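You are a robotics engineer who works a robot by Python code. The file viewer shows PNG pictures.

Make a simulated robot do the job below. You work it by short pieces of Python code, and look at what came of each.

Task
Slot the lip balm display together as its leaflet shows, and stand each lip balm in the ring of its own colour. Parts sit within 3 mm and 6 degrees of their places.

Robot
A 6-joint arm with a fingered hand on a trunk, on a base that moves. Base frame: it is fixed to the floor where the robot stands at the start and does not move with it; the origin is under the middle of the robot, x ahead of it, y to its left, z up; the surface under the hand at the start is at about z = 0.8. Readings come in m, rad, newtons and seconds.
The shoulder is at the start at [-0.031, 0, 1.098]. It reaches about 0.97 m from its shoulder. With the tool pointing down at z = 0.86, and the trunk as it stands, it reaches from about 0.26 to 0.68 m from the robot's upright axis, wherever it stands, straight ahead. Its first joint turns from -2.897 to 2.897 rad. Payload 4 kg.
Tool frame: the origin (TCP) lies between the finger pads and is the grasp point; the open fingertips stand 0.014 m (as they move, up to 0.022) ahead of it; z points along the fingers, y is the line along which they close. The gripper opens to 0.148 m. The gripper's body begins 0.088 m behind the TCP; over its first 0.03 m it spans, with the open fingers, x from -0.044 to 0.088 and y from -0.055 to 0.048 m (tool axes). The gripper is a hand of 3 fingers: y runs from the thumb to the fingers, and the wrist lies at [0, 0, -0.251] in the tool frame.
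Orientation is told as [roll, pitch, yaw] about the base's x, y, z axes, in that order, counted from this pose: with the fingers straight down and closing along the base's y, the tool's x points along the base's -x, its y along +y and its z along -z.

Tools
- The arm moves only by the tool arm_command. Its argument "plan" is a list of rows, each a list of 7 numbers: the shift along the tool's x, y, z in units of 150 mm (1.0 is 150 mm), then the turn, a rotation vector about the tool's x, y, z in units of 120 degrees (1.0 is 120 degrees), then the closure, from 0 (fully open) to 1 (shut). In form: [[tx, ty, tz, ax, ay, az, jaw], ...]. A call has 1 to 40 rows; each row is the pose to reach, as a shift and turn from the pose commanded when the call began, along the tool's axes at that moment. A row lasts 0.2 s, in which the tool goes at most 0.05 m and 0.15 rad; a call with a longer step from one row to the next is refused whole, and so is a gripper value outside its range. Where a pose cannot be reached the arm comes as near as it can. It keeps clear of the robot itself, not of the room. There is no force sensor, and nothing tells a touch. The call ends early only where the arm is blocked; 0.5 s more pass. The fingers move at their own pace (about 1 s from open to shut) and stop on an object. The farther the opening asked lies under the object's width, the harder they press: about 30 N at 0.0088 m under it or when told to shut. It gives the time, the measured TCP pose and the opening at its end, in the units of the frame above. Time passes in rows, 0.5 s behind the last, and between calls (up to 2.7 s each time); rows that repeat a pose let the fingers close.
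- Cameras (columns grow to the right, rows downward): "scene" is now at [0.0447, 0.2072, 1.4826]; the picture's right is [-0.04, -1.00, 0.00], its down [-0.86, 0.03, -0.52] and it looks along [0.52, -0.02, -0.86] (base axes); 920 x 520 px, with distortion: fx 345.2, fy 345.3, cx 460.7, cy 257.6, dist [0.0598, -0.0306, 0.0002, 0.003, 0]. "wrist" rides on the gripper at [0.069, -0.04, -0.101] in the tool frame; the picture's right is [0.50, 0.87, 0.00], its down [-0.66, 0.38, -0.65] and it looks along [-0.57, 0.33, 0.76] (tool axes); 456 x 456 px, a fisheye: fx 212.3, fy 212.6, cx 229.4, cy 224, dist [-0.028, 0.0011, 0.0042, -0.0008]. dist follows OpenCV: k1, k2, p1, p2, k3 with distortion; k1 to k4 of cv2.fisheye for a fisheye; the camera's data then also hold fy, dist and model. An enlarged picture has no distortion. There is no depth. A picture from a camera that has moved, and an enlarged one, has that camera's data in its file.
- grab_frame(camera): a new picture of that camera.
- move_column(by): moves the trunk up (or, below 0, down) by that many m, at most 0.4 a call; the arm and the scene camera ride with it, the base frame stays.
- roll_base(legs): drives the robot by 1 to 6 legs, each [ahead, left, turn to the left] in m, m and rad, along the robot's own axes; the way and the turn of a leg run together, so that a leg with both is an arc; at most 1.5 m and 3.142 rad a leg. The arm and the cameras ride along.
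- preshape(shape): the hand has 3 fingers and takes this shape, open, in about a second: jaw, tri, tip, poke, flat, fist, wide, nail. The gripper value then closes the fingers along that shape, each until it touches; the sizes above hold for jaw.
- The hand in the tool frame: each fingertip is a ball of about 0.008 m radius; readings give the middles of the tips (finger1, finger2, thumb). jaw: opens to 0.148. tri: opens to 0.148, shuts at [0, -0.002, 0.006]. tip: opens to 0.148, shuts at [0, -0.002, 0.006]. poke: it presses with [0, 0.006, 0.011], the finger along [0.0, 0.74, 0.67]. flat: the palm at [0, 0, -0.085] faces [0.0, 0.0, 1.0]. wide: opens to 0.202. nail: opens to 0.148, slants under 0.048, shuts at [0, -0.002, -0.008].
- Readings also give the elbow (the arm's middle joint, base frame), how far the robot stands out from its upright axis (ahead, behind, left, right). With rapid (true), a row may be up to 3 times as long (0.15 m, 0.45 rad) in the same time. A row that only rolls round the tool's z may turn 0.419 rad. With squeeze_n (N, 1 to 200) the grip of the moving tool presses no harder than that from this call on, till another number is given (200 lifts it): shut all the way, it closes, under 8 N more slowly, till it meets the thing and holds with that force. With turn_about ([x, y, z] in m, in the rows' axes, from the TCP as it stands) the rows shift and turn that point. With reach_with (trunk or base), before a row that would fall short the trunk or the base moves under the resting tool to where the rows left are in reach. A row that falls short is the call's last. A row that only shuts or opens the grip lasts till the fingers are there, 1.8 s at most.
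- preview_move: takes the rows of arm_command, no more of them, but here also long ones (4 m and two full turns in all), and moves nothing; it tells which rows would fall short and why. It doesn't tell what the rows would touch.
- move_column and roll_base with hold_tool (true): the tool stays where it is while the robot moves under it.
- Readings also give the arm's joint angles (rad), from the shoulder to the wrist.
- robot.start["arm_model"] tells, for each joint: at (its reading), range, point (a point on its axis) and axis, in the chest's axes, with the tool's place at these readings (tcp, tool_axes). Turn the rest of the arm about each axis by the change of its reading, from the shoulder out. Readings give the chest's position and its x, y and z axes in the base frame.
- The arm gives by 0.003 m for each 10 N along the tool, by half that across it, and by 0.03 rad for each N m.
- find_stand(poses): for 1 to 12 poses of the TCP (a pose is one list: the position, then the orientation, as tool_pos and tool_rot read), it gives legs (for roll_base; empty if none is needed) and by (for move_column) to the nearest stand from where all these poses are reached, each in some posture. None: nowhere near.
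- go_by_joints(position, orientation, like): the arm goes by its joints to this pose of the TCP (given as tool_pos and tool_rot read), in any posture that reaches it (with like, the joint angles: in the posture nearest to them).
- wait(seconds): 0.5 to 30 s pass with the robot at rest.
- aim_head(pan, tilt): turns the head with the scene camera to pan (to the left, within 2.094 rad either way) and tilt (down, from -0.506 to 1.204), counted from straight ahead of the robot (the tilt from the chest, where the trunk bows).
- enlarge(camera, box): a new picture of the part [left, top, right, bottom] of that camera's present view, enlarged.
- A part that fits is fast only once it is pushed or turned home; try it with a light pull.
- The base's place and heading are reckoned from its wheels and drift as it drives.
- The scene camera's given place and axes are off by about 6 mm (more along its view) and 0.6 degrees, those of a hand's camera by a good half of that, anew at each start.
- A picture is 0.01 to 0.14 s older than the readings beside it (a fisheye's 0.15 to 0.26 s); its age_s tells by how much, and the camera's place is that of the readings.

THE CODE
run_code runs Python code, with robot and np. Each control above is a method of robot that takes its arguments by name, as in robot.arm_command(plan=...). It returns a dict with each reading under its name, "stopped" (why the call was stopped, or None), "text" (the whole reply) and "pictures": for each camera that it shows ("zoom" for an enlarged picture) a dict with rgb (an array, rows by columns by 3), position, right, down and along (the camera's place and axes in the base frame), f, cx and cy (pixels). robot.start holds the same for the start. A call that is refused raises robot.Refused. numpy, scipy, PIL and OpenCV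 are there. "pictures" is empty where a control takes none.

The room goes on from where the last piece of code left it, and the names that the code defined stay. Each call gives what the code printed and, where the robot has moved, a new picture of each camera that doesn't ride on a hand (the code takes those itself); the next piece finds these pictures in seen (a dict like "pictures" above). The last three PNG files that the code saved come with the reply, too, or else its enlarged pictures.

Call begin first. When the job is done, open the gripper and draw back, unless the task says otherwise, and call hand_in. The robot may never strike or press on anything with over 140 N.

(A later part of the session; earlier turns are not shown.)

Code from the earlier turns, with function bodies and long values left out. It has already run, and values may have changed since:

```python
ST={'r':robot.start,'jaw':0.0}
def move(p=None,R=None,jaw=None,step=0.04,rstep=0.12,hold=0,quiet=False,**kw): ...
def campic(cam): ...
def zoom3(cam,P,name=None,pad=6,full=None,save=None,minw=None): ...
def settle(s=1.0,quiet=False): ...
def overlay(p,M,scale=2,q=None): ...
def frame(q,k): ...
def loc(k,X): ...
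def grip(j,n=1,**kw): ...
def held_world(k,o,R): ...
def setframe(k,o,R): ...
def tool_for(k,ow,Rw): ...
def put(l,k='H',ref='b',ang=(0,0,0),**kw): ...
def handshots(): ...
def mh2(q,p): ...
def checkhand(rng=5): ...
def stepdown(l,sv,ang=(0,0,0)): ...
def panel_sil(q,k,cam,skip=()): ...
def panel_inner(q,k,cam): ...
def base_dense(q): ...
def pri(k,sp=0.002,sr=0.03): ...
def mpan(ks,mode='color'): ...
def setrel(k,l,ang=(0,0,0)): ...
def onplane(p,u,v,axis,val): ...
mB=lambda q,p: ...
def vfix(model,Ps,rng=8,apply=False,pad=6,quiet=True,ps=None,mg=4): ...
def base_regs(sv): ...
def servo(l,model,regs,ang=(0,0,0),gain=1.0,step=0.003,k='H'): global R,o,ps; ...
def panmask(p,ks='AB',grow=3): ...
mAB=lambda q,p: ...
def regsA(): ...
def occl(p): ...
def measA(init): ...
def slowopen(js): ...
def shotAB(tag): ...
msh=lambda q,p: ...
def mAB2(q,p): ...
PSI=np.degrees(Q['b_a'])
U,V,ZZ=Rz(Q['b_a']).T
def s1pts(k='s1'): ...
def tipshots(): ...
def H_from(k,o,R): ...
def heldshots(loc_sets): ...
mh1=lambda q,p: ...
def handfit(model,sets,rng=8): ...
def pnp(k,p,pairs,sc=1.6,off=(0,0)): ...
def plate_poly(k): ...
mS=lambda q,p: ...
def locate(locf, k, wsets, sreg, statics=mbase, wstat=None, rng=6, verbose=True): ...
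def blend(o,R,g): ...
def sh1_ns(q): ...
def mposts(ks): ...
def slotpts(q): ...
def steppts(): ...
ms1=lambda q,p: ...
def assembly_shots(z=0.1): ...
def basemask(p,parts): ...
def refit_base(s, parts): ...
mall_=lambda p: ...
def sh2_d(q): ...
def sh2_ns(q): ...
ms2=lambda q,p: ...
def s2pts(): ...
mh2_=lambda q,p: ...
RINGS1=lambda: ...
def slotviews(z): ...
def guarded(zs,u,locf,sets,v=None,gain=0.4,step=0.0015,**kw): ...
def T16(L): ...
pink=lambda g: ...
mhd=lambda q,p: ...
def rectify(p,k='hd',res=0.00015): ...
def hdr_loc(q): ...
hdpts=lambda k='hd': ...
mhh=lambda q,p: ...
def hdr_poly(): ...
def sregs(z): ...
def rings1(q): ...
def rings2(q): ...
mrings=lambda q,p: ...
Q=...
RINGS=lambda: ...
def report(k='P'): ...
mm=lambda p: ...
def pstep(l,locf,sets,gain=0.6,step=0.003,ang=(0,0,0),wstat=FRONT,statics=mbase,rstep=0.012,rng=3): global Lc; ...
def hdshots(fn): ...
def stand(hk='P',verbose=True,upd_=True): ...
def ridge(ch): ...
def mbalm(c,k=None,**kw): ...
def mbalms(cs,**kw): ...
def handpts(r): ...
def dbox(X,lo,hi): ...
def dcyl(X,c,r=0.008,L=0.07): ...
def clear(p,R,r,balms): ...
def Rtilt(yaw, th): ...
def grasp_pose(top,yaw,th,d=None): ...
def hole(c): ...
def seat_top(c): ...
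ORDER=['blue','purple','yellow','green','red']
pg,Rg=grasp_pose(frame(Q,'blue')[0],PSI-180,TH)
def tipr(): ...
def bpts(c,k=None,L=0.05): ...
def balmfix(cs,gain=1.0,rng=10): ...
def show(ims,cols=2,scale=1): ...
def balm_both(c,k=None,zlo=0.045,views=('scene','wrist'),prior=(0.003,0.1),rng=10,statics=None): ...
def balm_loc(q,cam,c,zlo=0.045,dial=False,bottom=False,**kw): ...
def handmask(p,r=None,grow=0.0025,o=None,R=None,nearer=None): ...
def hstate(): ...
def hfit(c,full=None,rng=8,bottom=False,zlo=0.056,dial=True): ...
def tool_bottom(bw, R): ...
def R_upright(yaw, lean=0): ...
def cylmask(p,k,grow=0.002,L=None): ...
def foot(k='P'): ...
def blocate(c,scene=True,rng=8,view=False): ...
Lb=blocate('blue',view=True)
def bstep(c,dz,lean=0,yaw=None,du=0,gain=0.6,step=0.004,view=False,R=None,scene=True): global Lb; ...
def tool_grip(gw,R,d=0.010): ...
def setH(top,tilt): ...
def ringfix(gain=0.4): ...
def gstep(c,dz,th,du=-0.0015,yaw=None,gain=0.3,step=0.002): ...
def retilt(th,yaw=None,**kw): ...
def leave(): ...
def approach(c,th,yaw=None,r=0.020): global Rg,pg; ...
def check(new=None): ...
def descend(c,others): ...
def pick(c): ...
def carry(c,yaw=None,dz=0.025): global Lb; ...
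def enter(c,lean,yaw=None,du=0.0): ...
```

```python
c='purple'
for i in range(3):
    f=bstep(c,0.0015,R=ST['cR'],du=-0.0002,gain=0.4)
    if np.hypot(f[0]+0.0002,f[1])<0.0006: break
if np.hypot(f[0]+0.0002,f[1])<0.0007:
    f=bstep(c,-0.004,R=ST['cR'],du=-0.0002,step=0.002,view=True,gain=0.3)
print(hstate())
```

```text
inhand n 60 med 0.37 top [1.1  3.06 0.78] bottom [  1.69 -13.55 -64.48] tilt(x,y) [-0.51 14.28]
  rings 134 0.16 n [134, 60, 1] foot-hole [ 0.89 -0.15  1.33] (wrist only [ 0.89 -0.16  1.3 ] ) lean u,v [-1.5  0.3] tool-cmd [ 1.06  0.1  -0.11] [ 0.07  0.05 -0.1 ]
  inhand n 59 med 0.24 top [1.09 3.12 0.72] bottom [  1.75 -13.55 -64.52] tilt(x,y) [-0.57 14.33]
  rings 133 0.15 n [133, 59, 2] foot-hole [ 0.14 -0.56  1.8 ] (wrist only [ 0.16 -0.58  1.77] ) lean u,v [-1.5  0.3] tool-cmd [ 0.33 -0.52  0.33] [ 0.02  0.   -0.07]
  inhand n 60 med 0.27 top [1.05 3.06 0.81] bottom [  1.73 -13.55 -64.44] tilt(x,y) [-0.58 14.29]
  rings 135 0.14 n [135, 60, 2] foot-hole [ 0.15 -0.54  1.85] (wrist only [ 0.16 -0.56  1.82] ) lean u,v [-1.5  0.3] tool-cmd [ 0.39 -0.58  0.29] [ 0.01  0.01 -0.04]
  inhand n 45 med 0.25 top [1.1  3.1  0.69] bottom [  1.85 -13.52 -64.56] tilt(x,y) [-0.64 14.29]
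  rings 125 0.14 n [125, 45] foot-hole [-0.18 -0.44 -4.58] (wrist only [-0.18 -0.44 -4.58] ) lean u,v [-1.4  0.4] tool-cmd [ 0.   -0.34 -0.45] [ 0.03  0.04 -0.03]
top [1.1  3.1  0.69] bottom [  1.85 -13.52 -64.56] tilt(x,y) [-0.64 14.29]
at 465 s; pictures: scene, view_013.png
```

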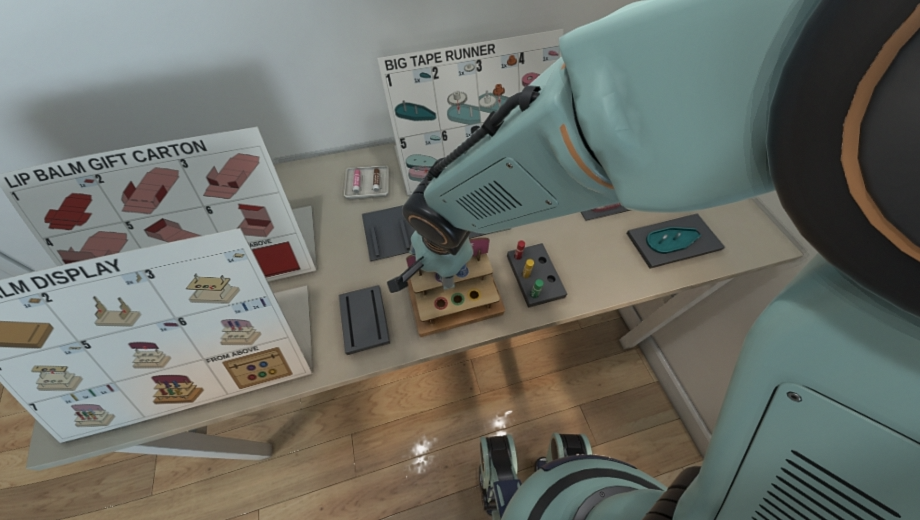

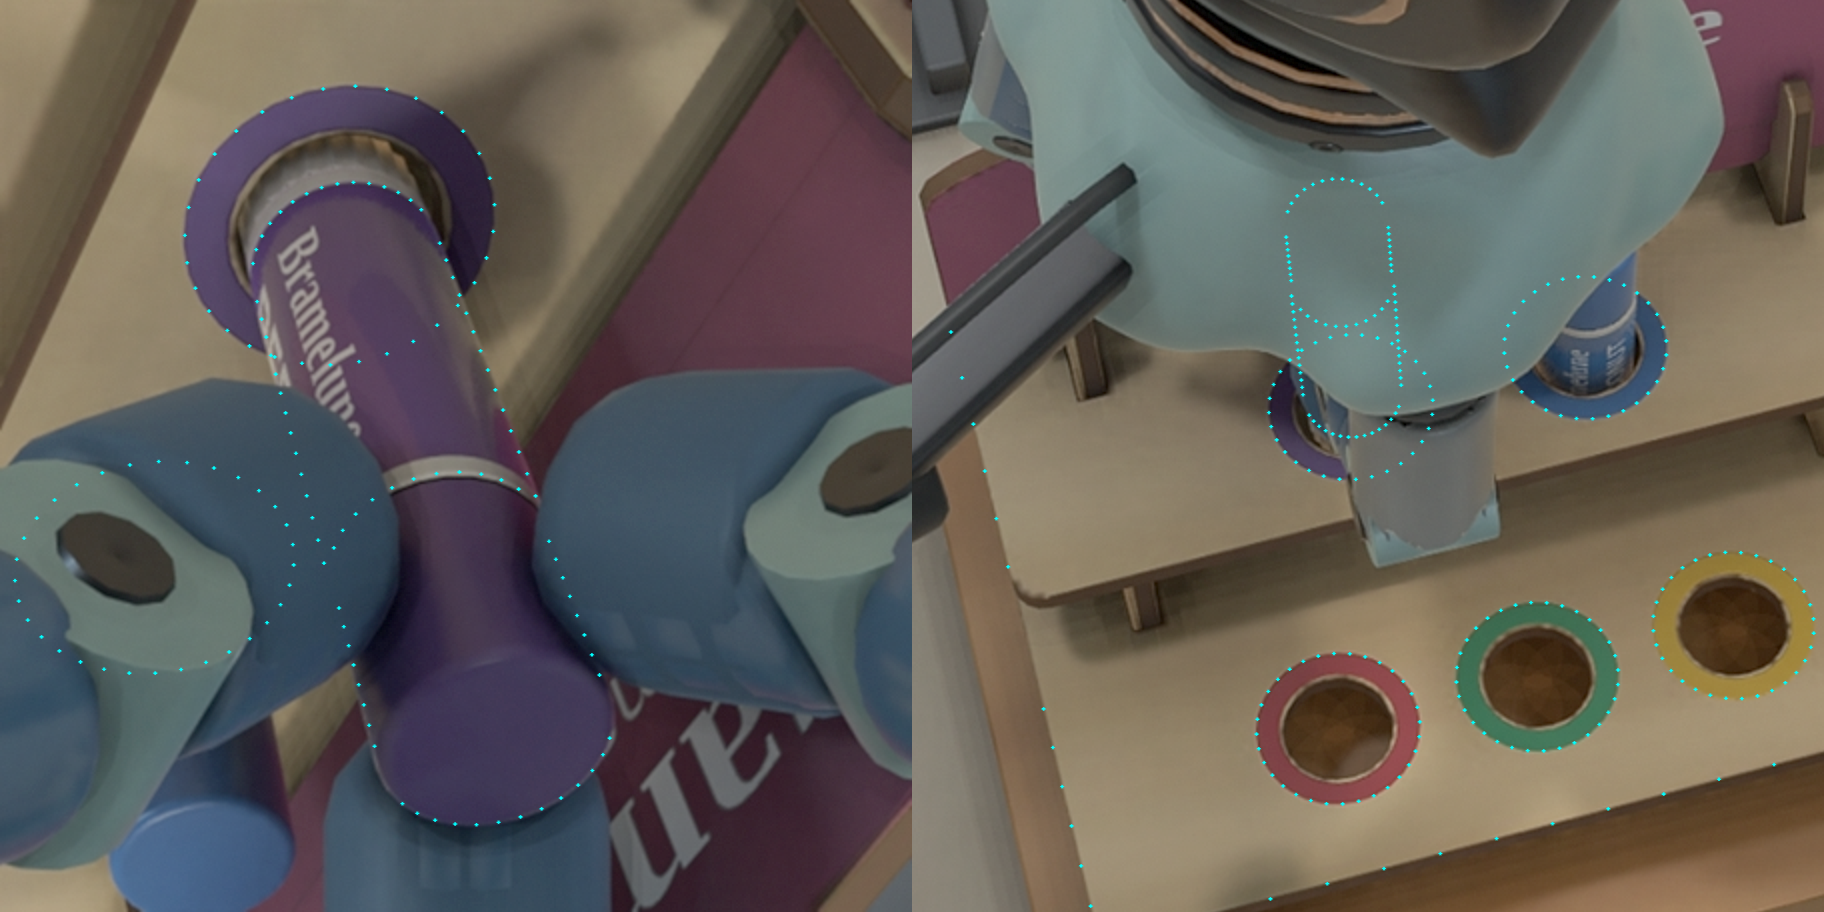

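```python
f,z0=gstep(c,-0.016,16.5,du=-0.0019)
f,za=gstep(c,-0.027,16.5,du=-0.0019)
f,zb=gstep(c,-0.0298,16.5,du=-0.0019,step=0.001)
show([z0,za,zb],3,1.3)
```

```text
dz -0.016 clear {'hdr': (5.0, 'f2mid'), 'blue': (14.5, 'f2dist')}
  rings 108 0.21 tool-cmd [-0.01 -0.22  0.38] [-0.15  0.27  0.25] foot-hole [ -0.    -0.38 -15.6 ] lean [-1.9  0.1]
dz -0.027 clear {'hdr': (3.9, 'f2mid'), 'post': (14.0, 'f1dist'), 'blue': (8.3, 'f2dist')}
  rings 98 0.23 tool-cmd [-0.31 -0.23 -0.28] [-0.1   0.12  0.32] foot-hole [ -0.12  -0.32 -27.25] lean [-2.1  0.1]
dz -0.0298 clear {'hdr': (3.0, 'f2prox'), 'post': (12.5, 'f1dist'), 'blue': (6.6, 'f2dist')}
  rings 94 0.15 tool-cmd [-0.44 -0.84 -0.1 ] [-0.07  0.07 -0.24] foot-hole [ -0.21  -0.94 -29.86] lean [-2.1  0.1]
at 471 s; pictures: scene, view_014.png
```

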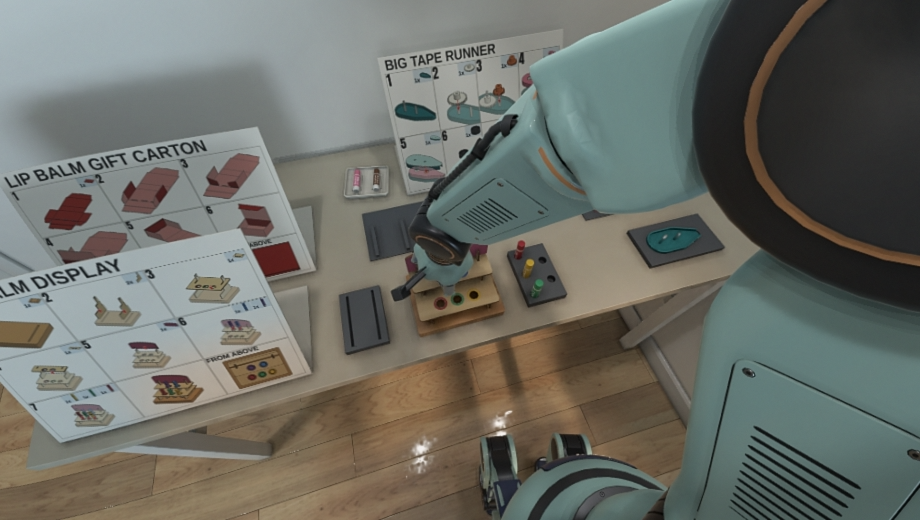

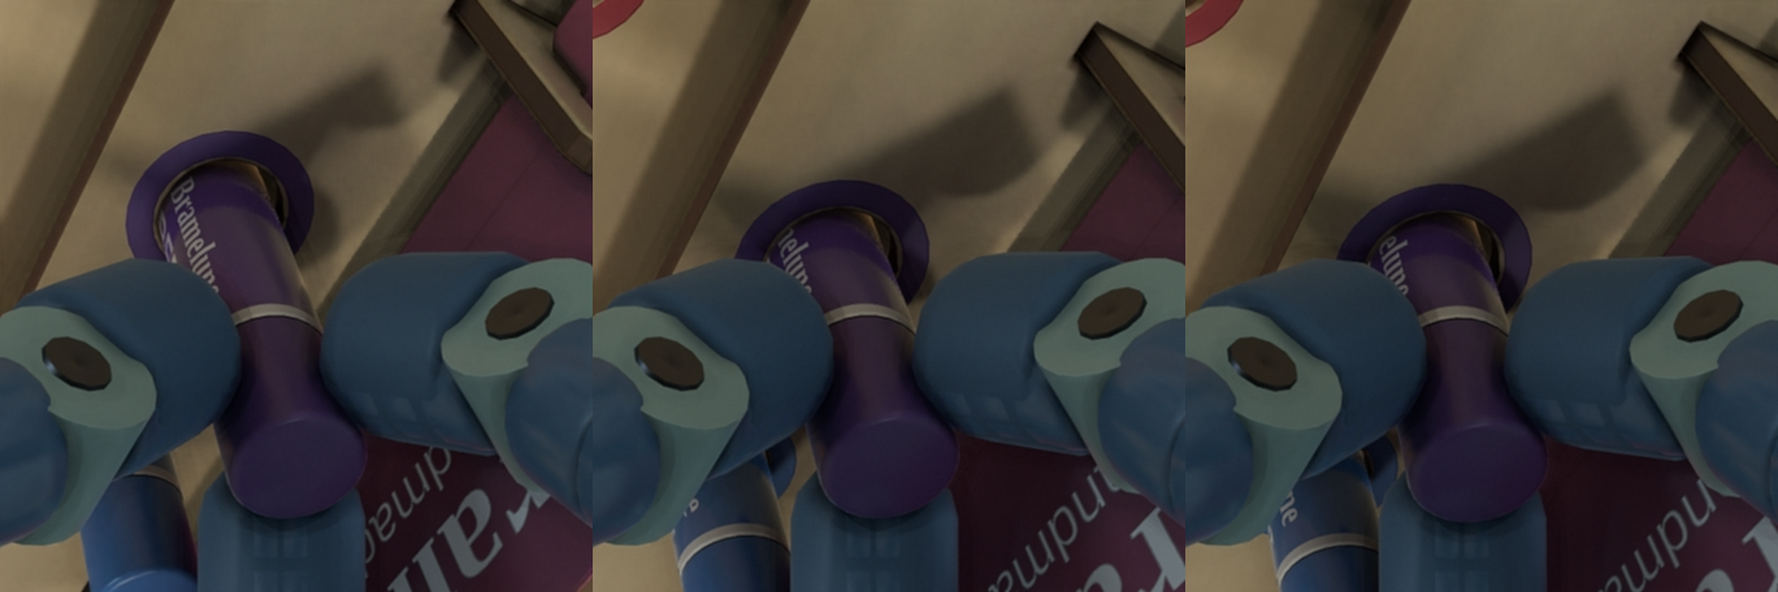

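```python
move(ST['cp']+0.0004*U+0.0006*V,ST['cR'],quiet=True)
grip(1.0,squeeze_n=1.5)
slowopen((0.97,0.94,0.915,0.89)); print(tipr())
za=dict(robot.enlarge(camera='wrist',box=[180,140,280,240])['pictures']['zoom'])
retilt(21)
move(ST['cp']+0.001*U,ST['cR'],quiet=True)
slowopen((0.865,)); print(tipr())
zb=dict(robot.enlarge(camera='wrist',box=[180,140,280,240])['pictures']['zoom'])
show([za,zb],2,1.5)
leave()
for i,c in enumerate(ORDER):
    if i<2: continue
    others={k:(loc('b',seat_top(k)) if ORDER.index(k)<i else loc('b',frame(Q,k)[0])) for k in ORDER if k!=c}
    for dy in(0,8,16,24):
        for th in(0,5,10):
            a=clear(*grasp_pose(frame(Q,c)[0],PSI-180+dy,th,d=0.006),0.020,others); b=clear(*grasp_pose(seat_top(c),PSI-90+dy,th,d=0.006),0.017,others)
            print(c,dy,th,'pick',min([(float(v[0]),k,v[1]) for k,v in a.items()]+[(15.,)]),'place',{k:(float(v[0]),v[1]) for k,v in b.items() if v[0]<7})
```

```text
jaw 1.0 gap 0.0138 [[12.0, 7.2, 6.3], [-13.0, 7.0, 6.3], [0.4, -14.0, 5.8]] [0.3616, 0.2298, 0.916]
0.01625755636895218
0.017928427054881096
yellow 0 0 pick (10.6, 'red', 'f1dist') place {'s2': (3.6, 'f2dist'), 'purple': (3.3, 'f1prox')}
yellow 0 5 pick (10.6, 'red', 'f1dist') place {'s2': (4.2, 'f2dist')}
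yellow 0 10 pick (10.5, 'red', 'f1dist') place {'s2': (5.0, 'f2dist')}
yellow 8 0 pick (7.5, 'red', 'f1dist') place {'s2': (1.5, 'f2dist'), 'purple': (6.9, 'f1prox')}
yellow 8 5 pick (7.8, 'red', 'f1dist') place {'s2': (2.2, 'f2dist')}
yellow 8 10 pick (8.2, 'red', 'f1dist') place {'s2': (3.0, 'f2dist')}
yellow 16 0 pick (5.1, 'red', 'f1dist') place {'s2': (-0.3, 'f2dist')}
yellow 16 5 pick (5.9, 'red', 'f1dist') place {'s2': (0.4, 'f2dist')}
yellow 16 10 pick (6.6, 'red', 'f1dist') place {'s2': (1.2, 'f2dist')}
yellow 24 0 pick (3.8, 'red', 'f1dist') place {'s2': (-1.8, 'f2dist'), 'post': (6.3, 'f2prox')}
yellow 24 5 pick (5.0, 'red', 'f1dist') place {'s2': (-1.0, 'f2dist')}
yellow 24 10 pick (3.3, 'hdr', 'cam') place {'s2': (-0.2, 'f2dist')}
green 0 0 pick (15.0,) place {'s2': (3.6, 'f2dist'), 'yellow': (1.5, 'f2dist')}
green 0 5 pick (15.0,) place {'s2': (4.3, 'f2dist'), 'yellow': (1.5, 'f2dist')}
green 0 10 pick (12.4, 'hdr', 'cam') place {'s2': (5.0, 'f2dist'), 'yellow': (1.3, 'f2dist')}
green 8 0 pick (15.0,) place {'s2': (1.5, 'f2dist'), 'blue': (1.7, 'f2mid'), 'yellow': (4.5, 'f2dist')}
green 8 5 pick (15.0,) place {'s2': (2.2, 'f2dist'), 'blue': (4.5, 'f2mid'), 'yellow': (4.2, 'f2dist')}
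green 8 10 pick (11.7, 'hdr', 'cam') place {'s2': (3.0, 'f2dist'), 'yellow': (3.8, 'f2dist')}
green 16 0 pick (15.0,) place {'s2': (-0.3, 'f2dist'), 'blue': (-4.3, 'f2mid')}
green 16 5 pick (15.0,) place {'s2': (0.4, 'f2dist'), 'blue': (-0.9, 'f2mid')}
green 16 10 pick (15.0,) place {'s2': (1.3, 'f2dist'), 'blue': (2.3, 'f2mid'), 'yellow': (6.5, 'f2dist')}
green 24 0 pick (15.0,) place {'s2': (-1.8, 'f2dist'), 'blue': (-9.8, 'f2mid')}
green 24 5 pick (15.0,) place {'s2': (-1.0, 'f2dist'), 'blue': (-6.1, 'f2mid')}
green 24 10 pick (15.0,) place {'s2': (-0.2, 'f2dist'), 'blue': (-2.8, 'f2mid')}
red 0 0 pick (15.0,) place {'s2': (3.6, 'f2dist'), 'blue': (3.5, 'f2prox'), 'green': (1.5, 'f2dist')}
red 0 5 pick (15.0,) place {'s2': (4.3, 'f2dist'), 'green': (1.5, 'f2dist')}
red 0 10 pick (12.4, 'hdr', 'thprox') place {'s2': (5.1, 'f2dist'), 'green': (1.3, 'f2dist')}
red 8 0 pick (15.0,) place {'s2': (1.5, 'f2dist'), 'blue': (2.3, 'f2prox'), 'purple': (5.3, 'f2mid'), 'green': (4.5, 'f2dist')}
red 8 5 pick (14.0, 'hdr', 'thprox') place {'s2': (2.2, 'f2dist'), 'blue': (5.3, 'f2prox'), 'green': (4.2, 'f2dist')}
red 8 10 pick (10.5, 'hdr', 'thprox') place {'s2': (3.1, 'f2dist'), 'green': (3.8, 'f2dist')}
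red 16 0 pick (15.0,) place {'s2': (-0.3, 'f2dist'), 'blue': (3.7, 'f2prox'), 'purple': (-0.1, 'f2mid')}
red 16 5 pick (15.0,) place {'s2': (0.5, 'f2dist'), 'blue': (5.3, 'f2prox'), 'purple': (2.6, 'f2mid')}
red 16 10 pick (12.1, 'hdr', 'thprox') place {'s2': (1.3, 'f2dist'), 'purple': (5.3, 'f2mid'), 'green': (6.5, 'f2dist')}
red 24 0 pick (15.0,) place {'s2': (-1.8, 'f2dist'), 'purple': (-5.8, 'f2mid')}
red 24 5 pick (15.0,) place {'s2': (-1.0, 'f2dist'), 'purple': (-2.9, 'f2mid')}
red 24 10 pick (15.0,) place {'s2': (-0.1, 'f2dist'), 'purple': (0.3, 'f2mid')}
at 481 s; pictures: scene, view_015.png
```

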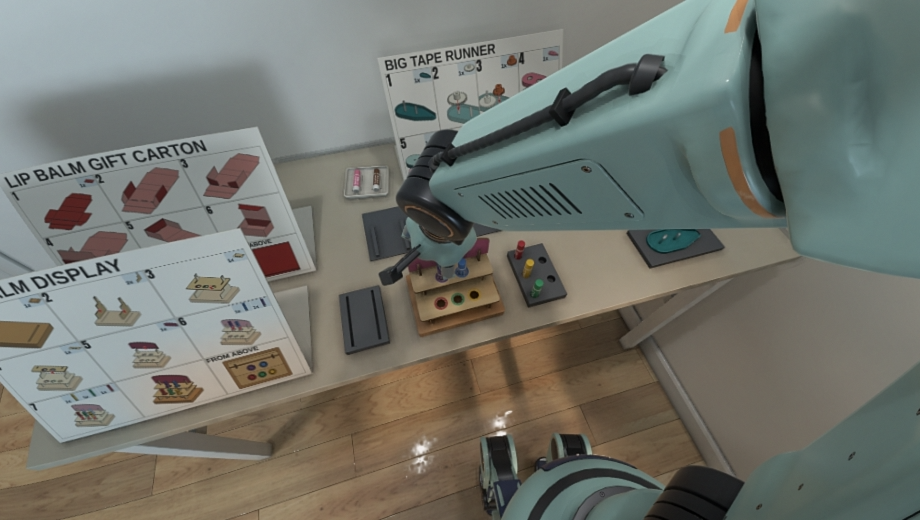

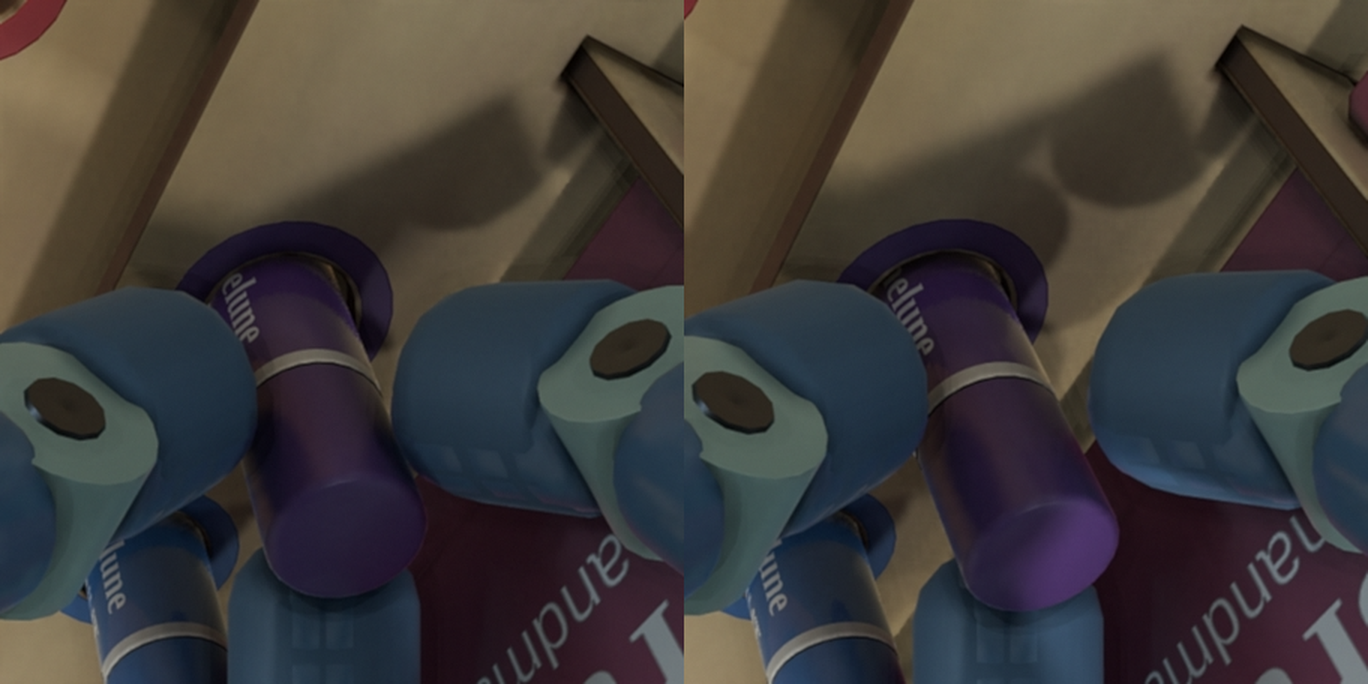

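```python
approach('yellow',11,r=0.019); check('purple')
```

```text
settled [0.3981, 0.0525, 0.9222] [  11.12    0.52 -165.87] gap 0.021 err mm [-0.23  1.92  2.09] deg [ 0.01 -0.53  0.08]
view corr [-0.04 -0.07  0.15 -0.03 -0.01 -0.04] base med 0.1
s1 (array([22.4 ,  0.13, 31.3 ]), array([0.  , 0.  , 0.07]))
s2 (array([34.51,  0.02, 61.3 ]), array([0.  , 0.  , 0.29]))
hd (array([34.35, -0.21, 71.85]), array([0.1 , 0.3 , 0.15]))
blue top - seat [ 1.33 -0.32  0.  ] med 0.21
purple top - seat [0.87 0.21 0.  ] med 0.27
at 487 s; pictures: scene, chk16.png
```

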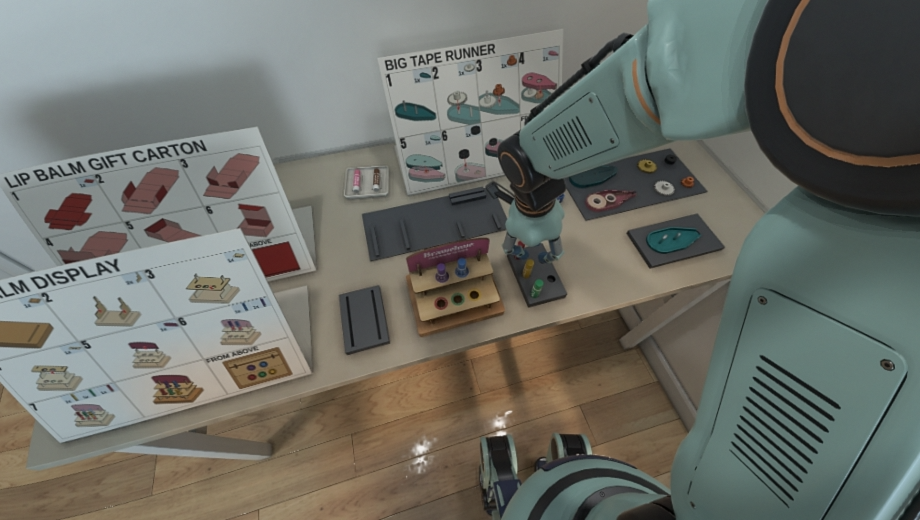

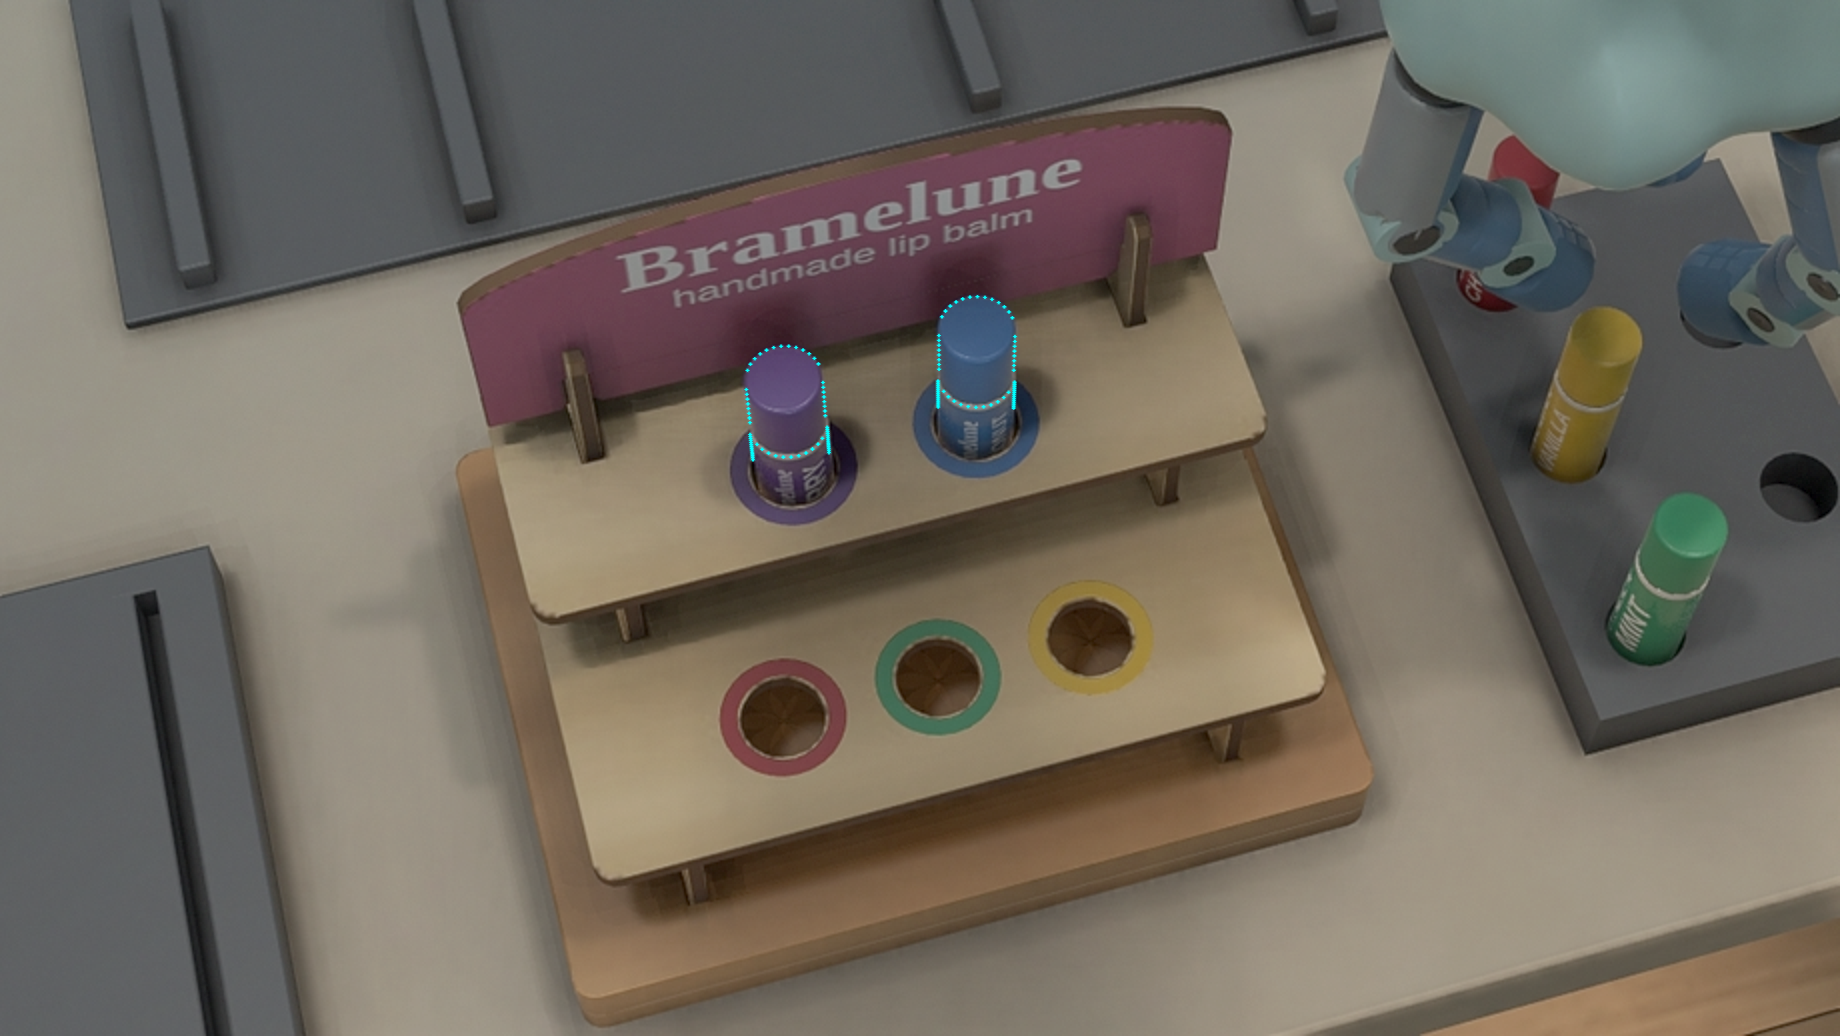

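```python
descend('yellow',['red'])
```

```text
fix n 131 med 0.3 vision-cmd mm [ 0.02 -0.06  0.48] deg [-0.14 -0.3   0.  ] | corr [-0.54 -0.74 -1.04] [-0.05  0.1  -0.04]
fix n 123 med 0.26 vision-cmd mm [-0.71 -0.7  -0.29] deg [ 0.01  0.13 -0.05] | corr [-0.02 -1.45 -1.86] [-0.09 -0.07 -0.08]
fix n 108 med 0.32 vision-cmd mm [ 0.15  0.01 -0.28] deg [ 0.11  0.12 -0.16] | corr [ 1.2  -0.93 -0.85] [ 0.04 -0.02 -0.21]
at 491 s; pictures: scene, view_017.png
```

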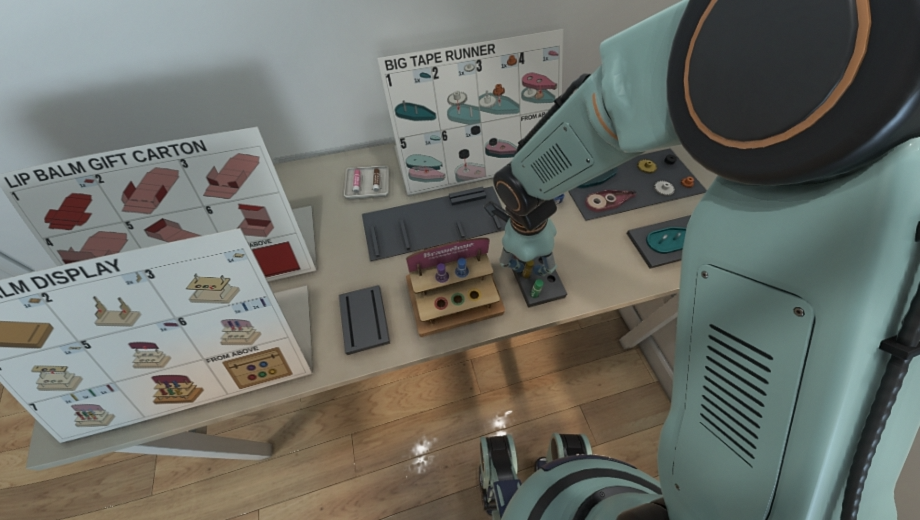

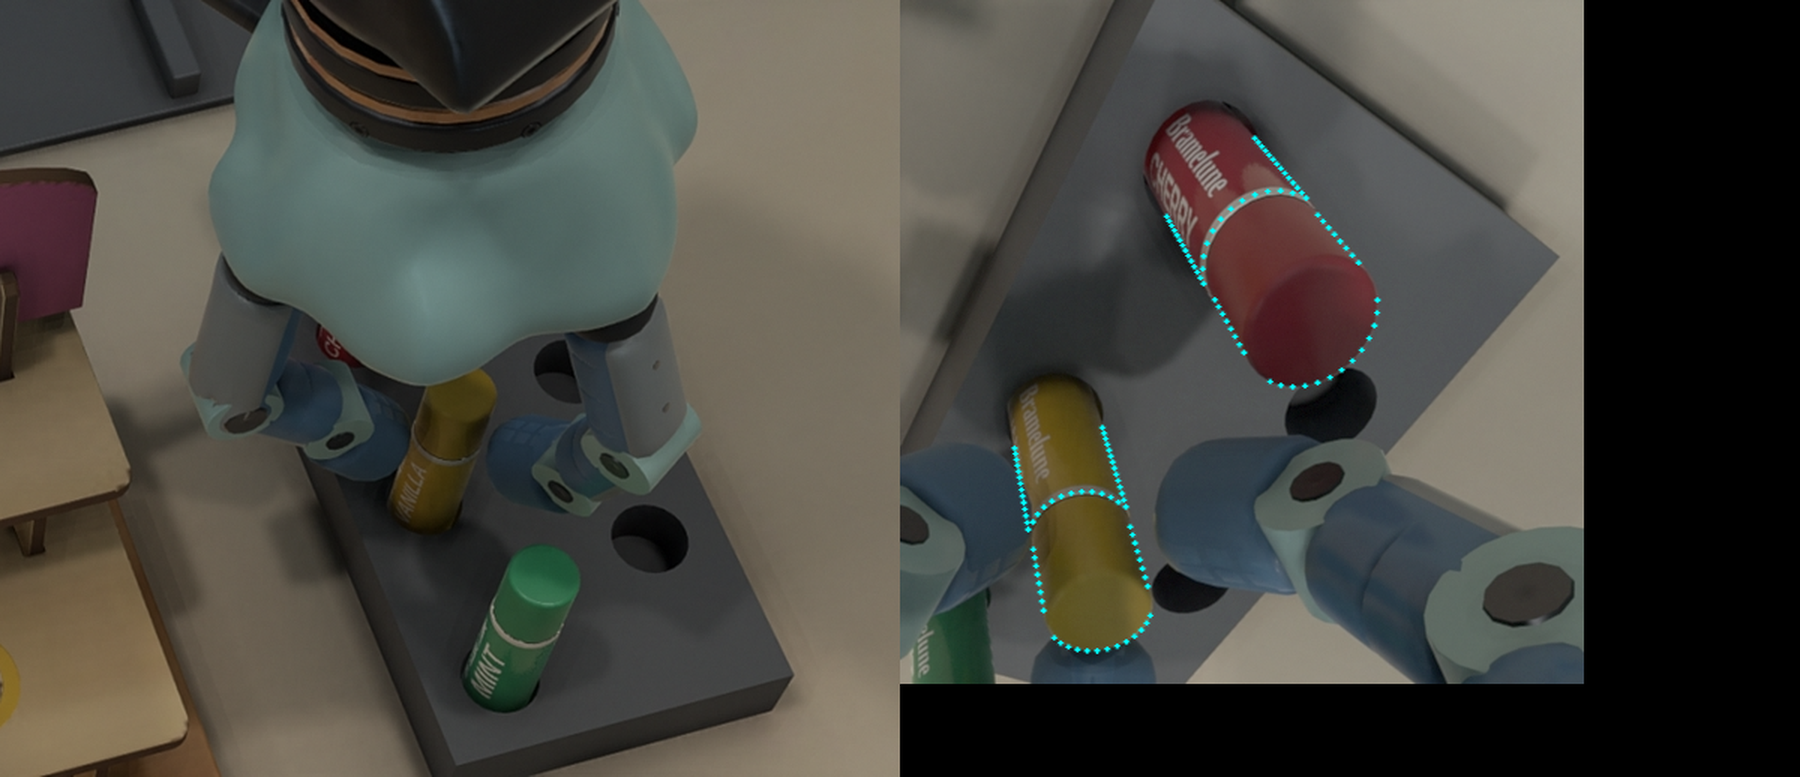

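```python
pick('yellow')
```

```text
jaw 1.0 gap 0.0119 [[12.1, 7.6, 5.7], [-12.6, 6.7, 6.6], [0.2, -14.1, 5.7]] [0.3987, 0.0516, 0.8717]
  inhand n 36 med 0.12 top [-0.9   0.94  0.79] bottom [  2.51  -8.35 -65.81] tilt(x,y) [-2.9   7.93]
  inhand n 57 med 0.42 top [ 0.61  1.71 -0.23] bottom [  0.62  -9.41 -66.65] tilt(x,y) [-0.01  9.5 ]
  inhand n 57 med 0.41 top [ 0.7   1.78 -0.41] bottom [  0.69  -9.41 -66.81] tilt(x,y) [0.01 9.57]
at 500 s; pictures: scene, view_018.png
```

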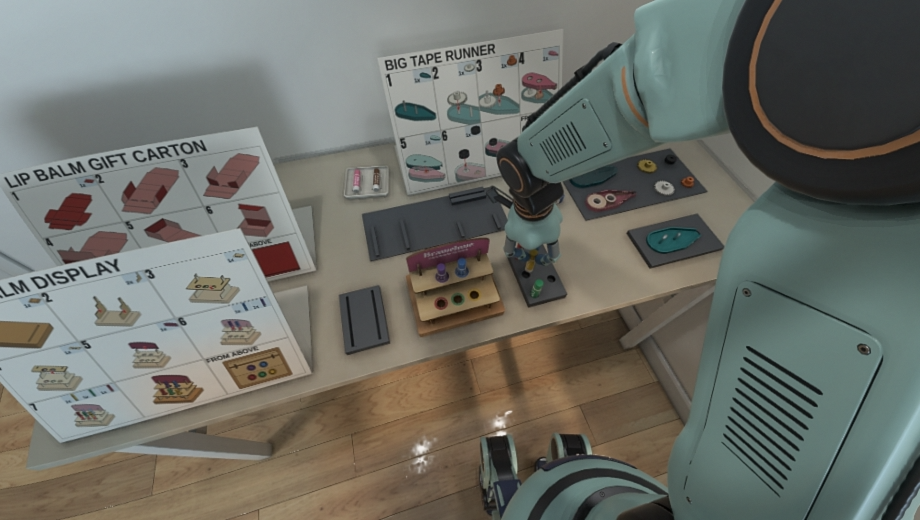

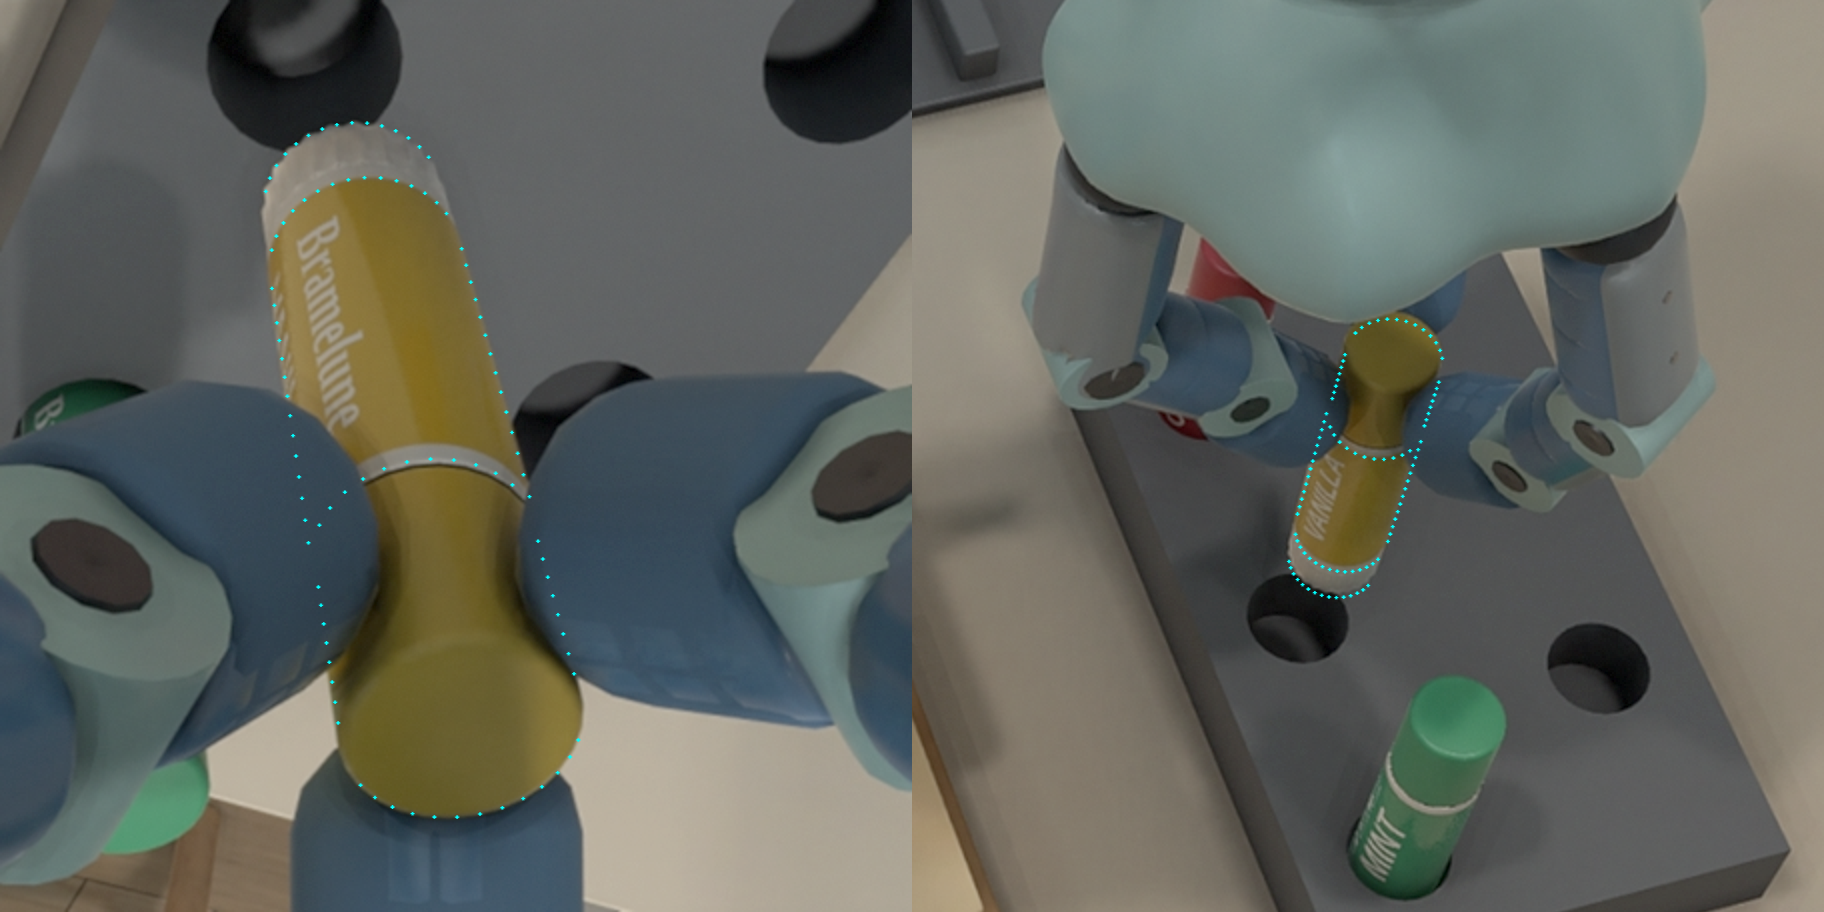

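```python
c='yellow'
def enter(c,lean,yaw=None,du=0.0):
    f=bstep(c,0.003,lean=lean,du=du,step=0.008,yaw=yaw)
    for i in range(6):
        f=bstep(c,0.002,lean=lean,du=du,yaw=yaw,gain=0.45,R=ST['cR'] if i>=2 else None)
        if np.hypot(f[0]-du,f[1])<0.0006: break
    if np.hypot(f[0]-du,f[1])<0.0007:
        f=bstep(c,-0.004,R=ST['cR'],du=du,step=0.002,view=True,gain=0.3)
    print(hstate())
carry(c); enter(c,0.5)
```

```text
inhand n 51 med 0.3 top [ 0.68  2.13 -0.83] bottom [ -0.27  -9.41 -67.16] tilt(x,y) [0.81 9.87]
  inhand n 65 med 0.38 top [ 0.56  2.09 -0.6 ] bottom [ -0.33  -9.41 -66.95] tilt(x,y) [0.76 9.83]
  rings 156 0.1 n [156, 65, 31] foot-hole [-1.08 -0.98 24.71] (wrist only [-1.08 -1.13 24.38] ) lean u,v [-0.  -0.6] tool-cmd [ 0.7  -2.05 -0.37] [-0.03 -0.2   0.05]
  inhand n 65 med 0.37 top [ 0.47  2.12 -0.53] bottom [ -0.33  -9.38 -66.87] tilt(x,y) [0.68 9.83]
  rings 146 0.13 n [146, 65, 22] foot-hole [0.01 1.02 2.94] (wrist only [-0.02  1.01  2.89] ) lean u,v [-0.4 -0.1] tool-cmd [-0.02  0.9   0.03] [0.15 0.03 0.15]
  inhand n 67 med 0.33 top [ 0.51  1.51 -0.72] bottom [ -1.47  -8.62 -67.27] tilt(x,y) [1.69 8.65]
  rings 145 0.09 n [145, 67, 24] foot-hole [0.86 2.13 1.67] (wrist only [0.82 2.14 1.62] ) lean u,v [-1.6 -1.2] tool-cmd [ 0.09  0.84 -0.04] [0.13 0.05 0.16]
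  inhand n 65 med 0.4 top [ 0.59  1.53 -0.92] bottom [ -1.45  -8.53 -67.47] tilt(x,y) [1.74 8.59]
  rings 145 0.1 n [145, 65, 21] foot-hole [-0.26  0.33  2.42] (wrist only [-0.28  0.3   2.31] ) lean u,v [-0.8  0.1] tool-cmd [-0.58  0.5   0.52] [-0.14 -0.19 -0.3 ]
  inhand n 55 med 0.31 top [ 0.21  1.39 -0.79] bottom [ -0.51  -7.85 -67.48] tilt(x,y) [0.61 7.89]
  rings 141 0.12 n [141, 55, 8] foot-hole [ 1.06 -0.58 -3.42] (wrist only [ 1.1  -0.64 -3.49] ) lean u,v [-1.5  1.4] tool-cmd [0.28 0.65 0.45] [-0.25 -0.12 -0.22]
top [ 0.15  1.36 -0.7 ] bottom [ -0.55  -7.87 -67.39] tilt(x,y) [0.59 7.88]
at 512 s; pictures: scene, view_019.png
```

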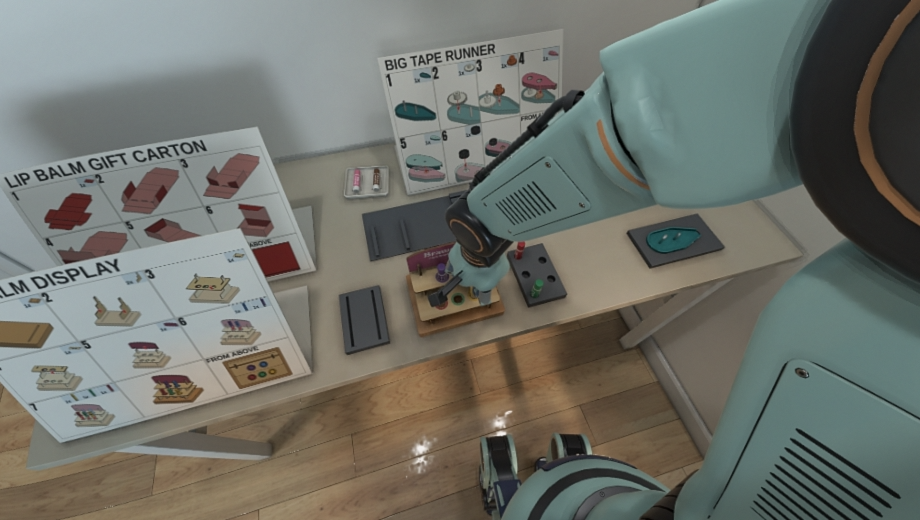

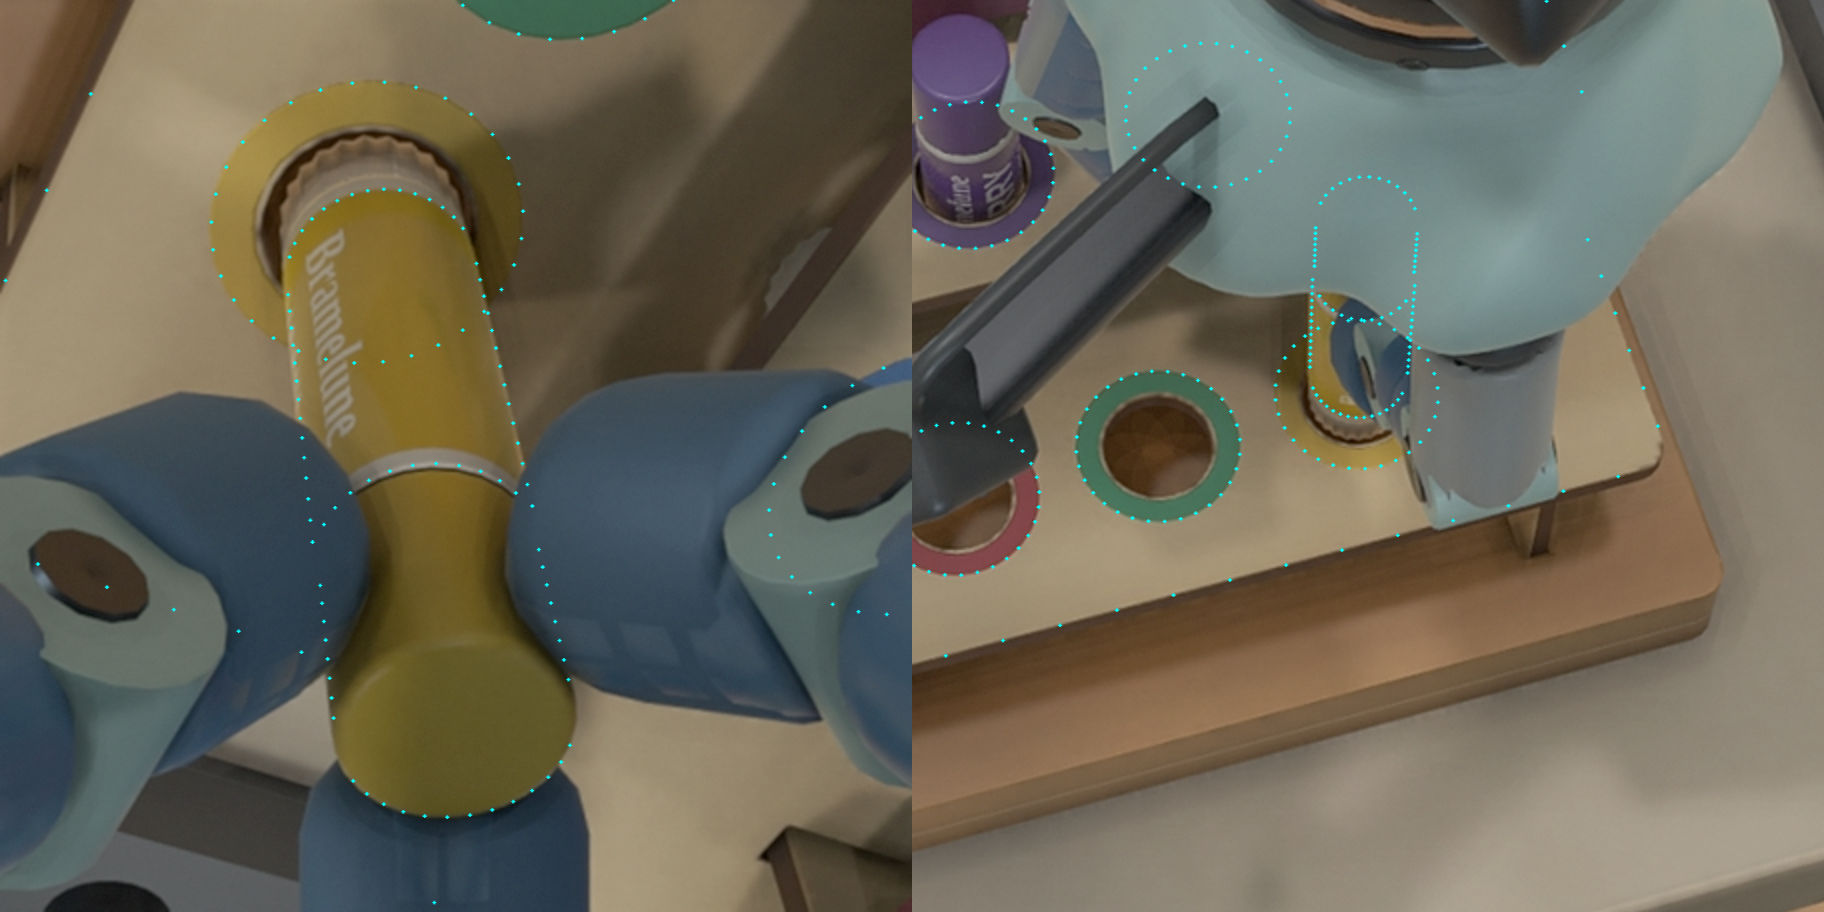

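```python
f,z0=gstep(c,-0.016,None,du=-0.0004)
f,za=gstep(c,-0.028,None,du=-0.0004)
f,zb=gstep(c,-0.031,None,du=-0.0004,step=0.001)
show([z0,za,zb],3,1.3)
```

```text
dz -0.016 clear {'s2': (15.0, 'f1dist')}
  rings 114 0.12 tool-cmd [-1.41  0.52 -0.01] [-0.38 -0.19  0.18] foot-hole [ -1.59   0.08 -16.  ] lean [-0.2  0.4]
dz -0.028 clear {'s2': (8.3, 'f1dist'), 'purple': (13.7, 'f1prox')}
  rings 107 0.12 tool-cmd [-0.27  0.4   0.58] [-0.23  0.35  0.25] foot-hole [ -1.09   0.14 -27.42] lean [0.4 0.2]
dz -0.031 clear {'s2': (7.5, 'f1dist'), 'purple': (12.3, 'f1prox')}
  rings 107 0.13 tool-cmd [-0.18  0.92  0.18] [0.36 0.17 0.29] foot-hole [ -0.78   1.34 -30.83] lean [ 0.2 -0.4]
at 518 s; pictures: scene, view_020.png
```

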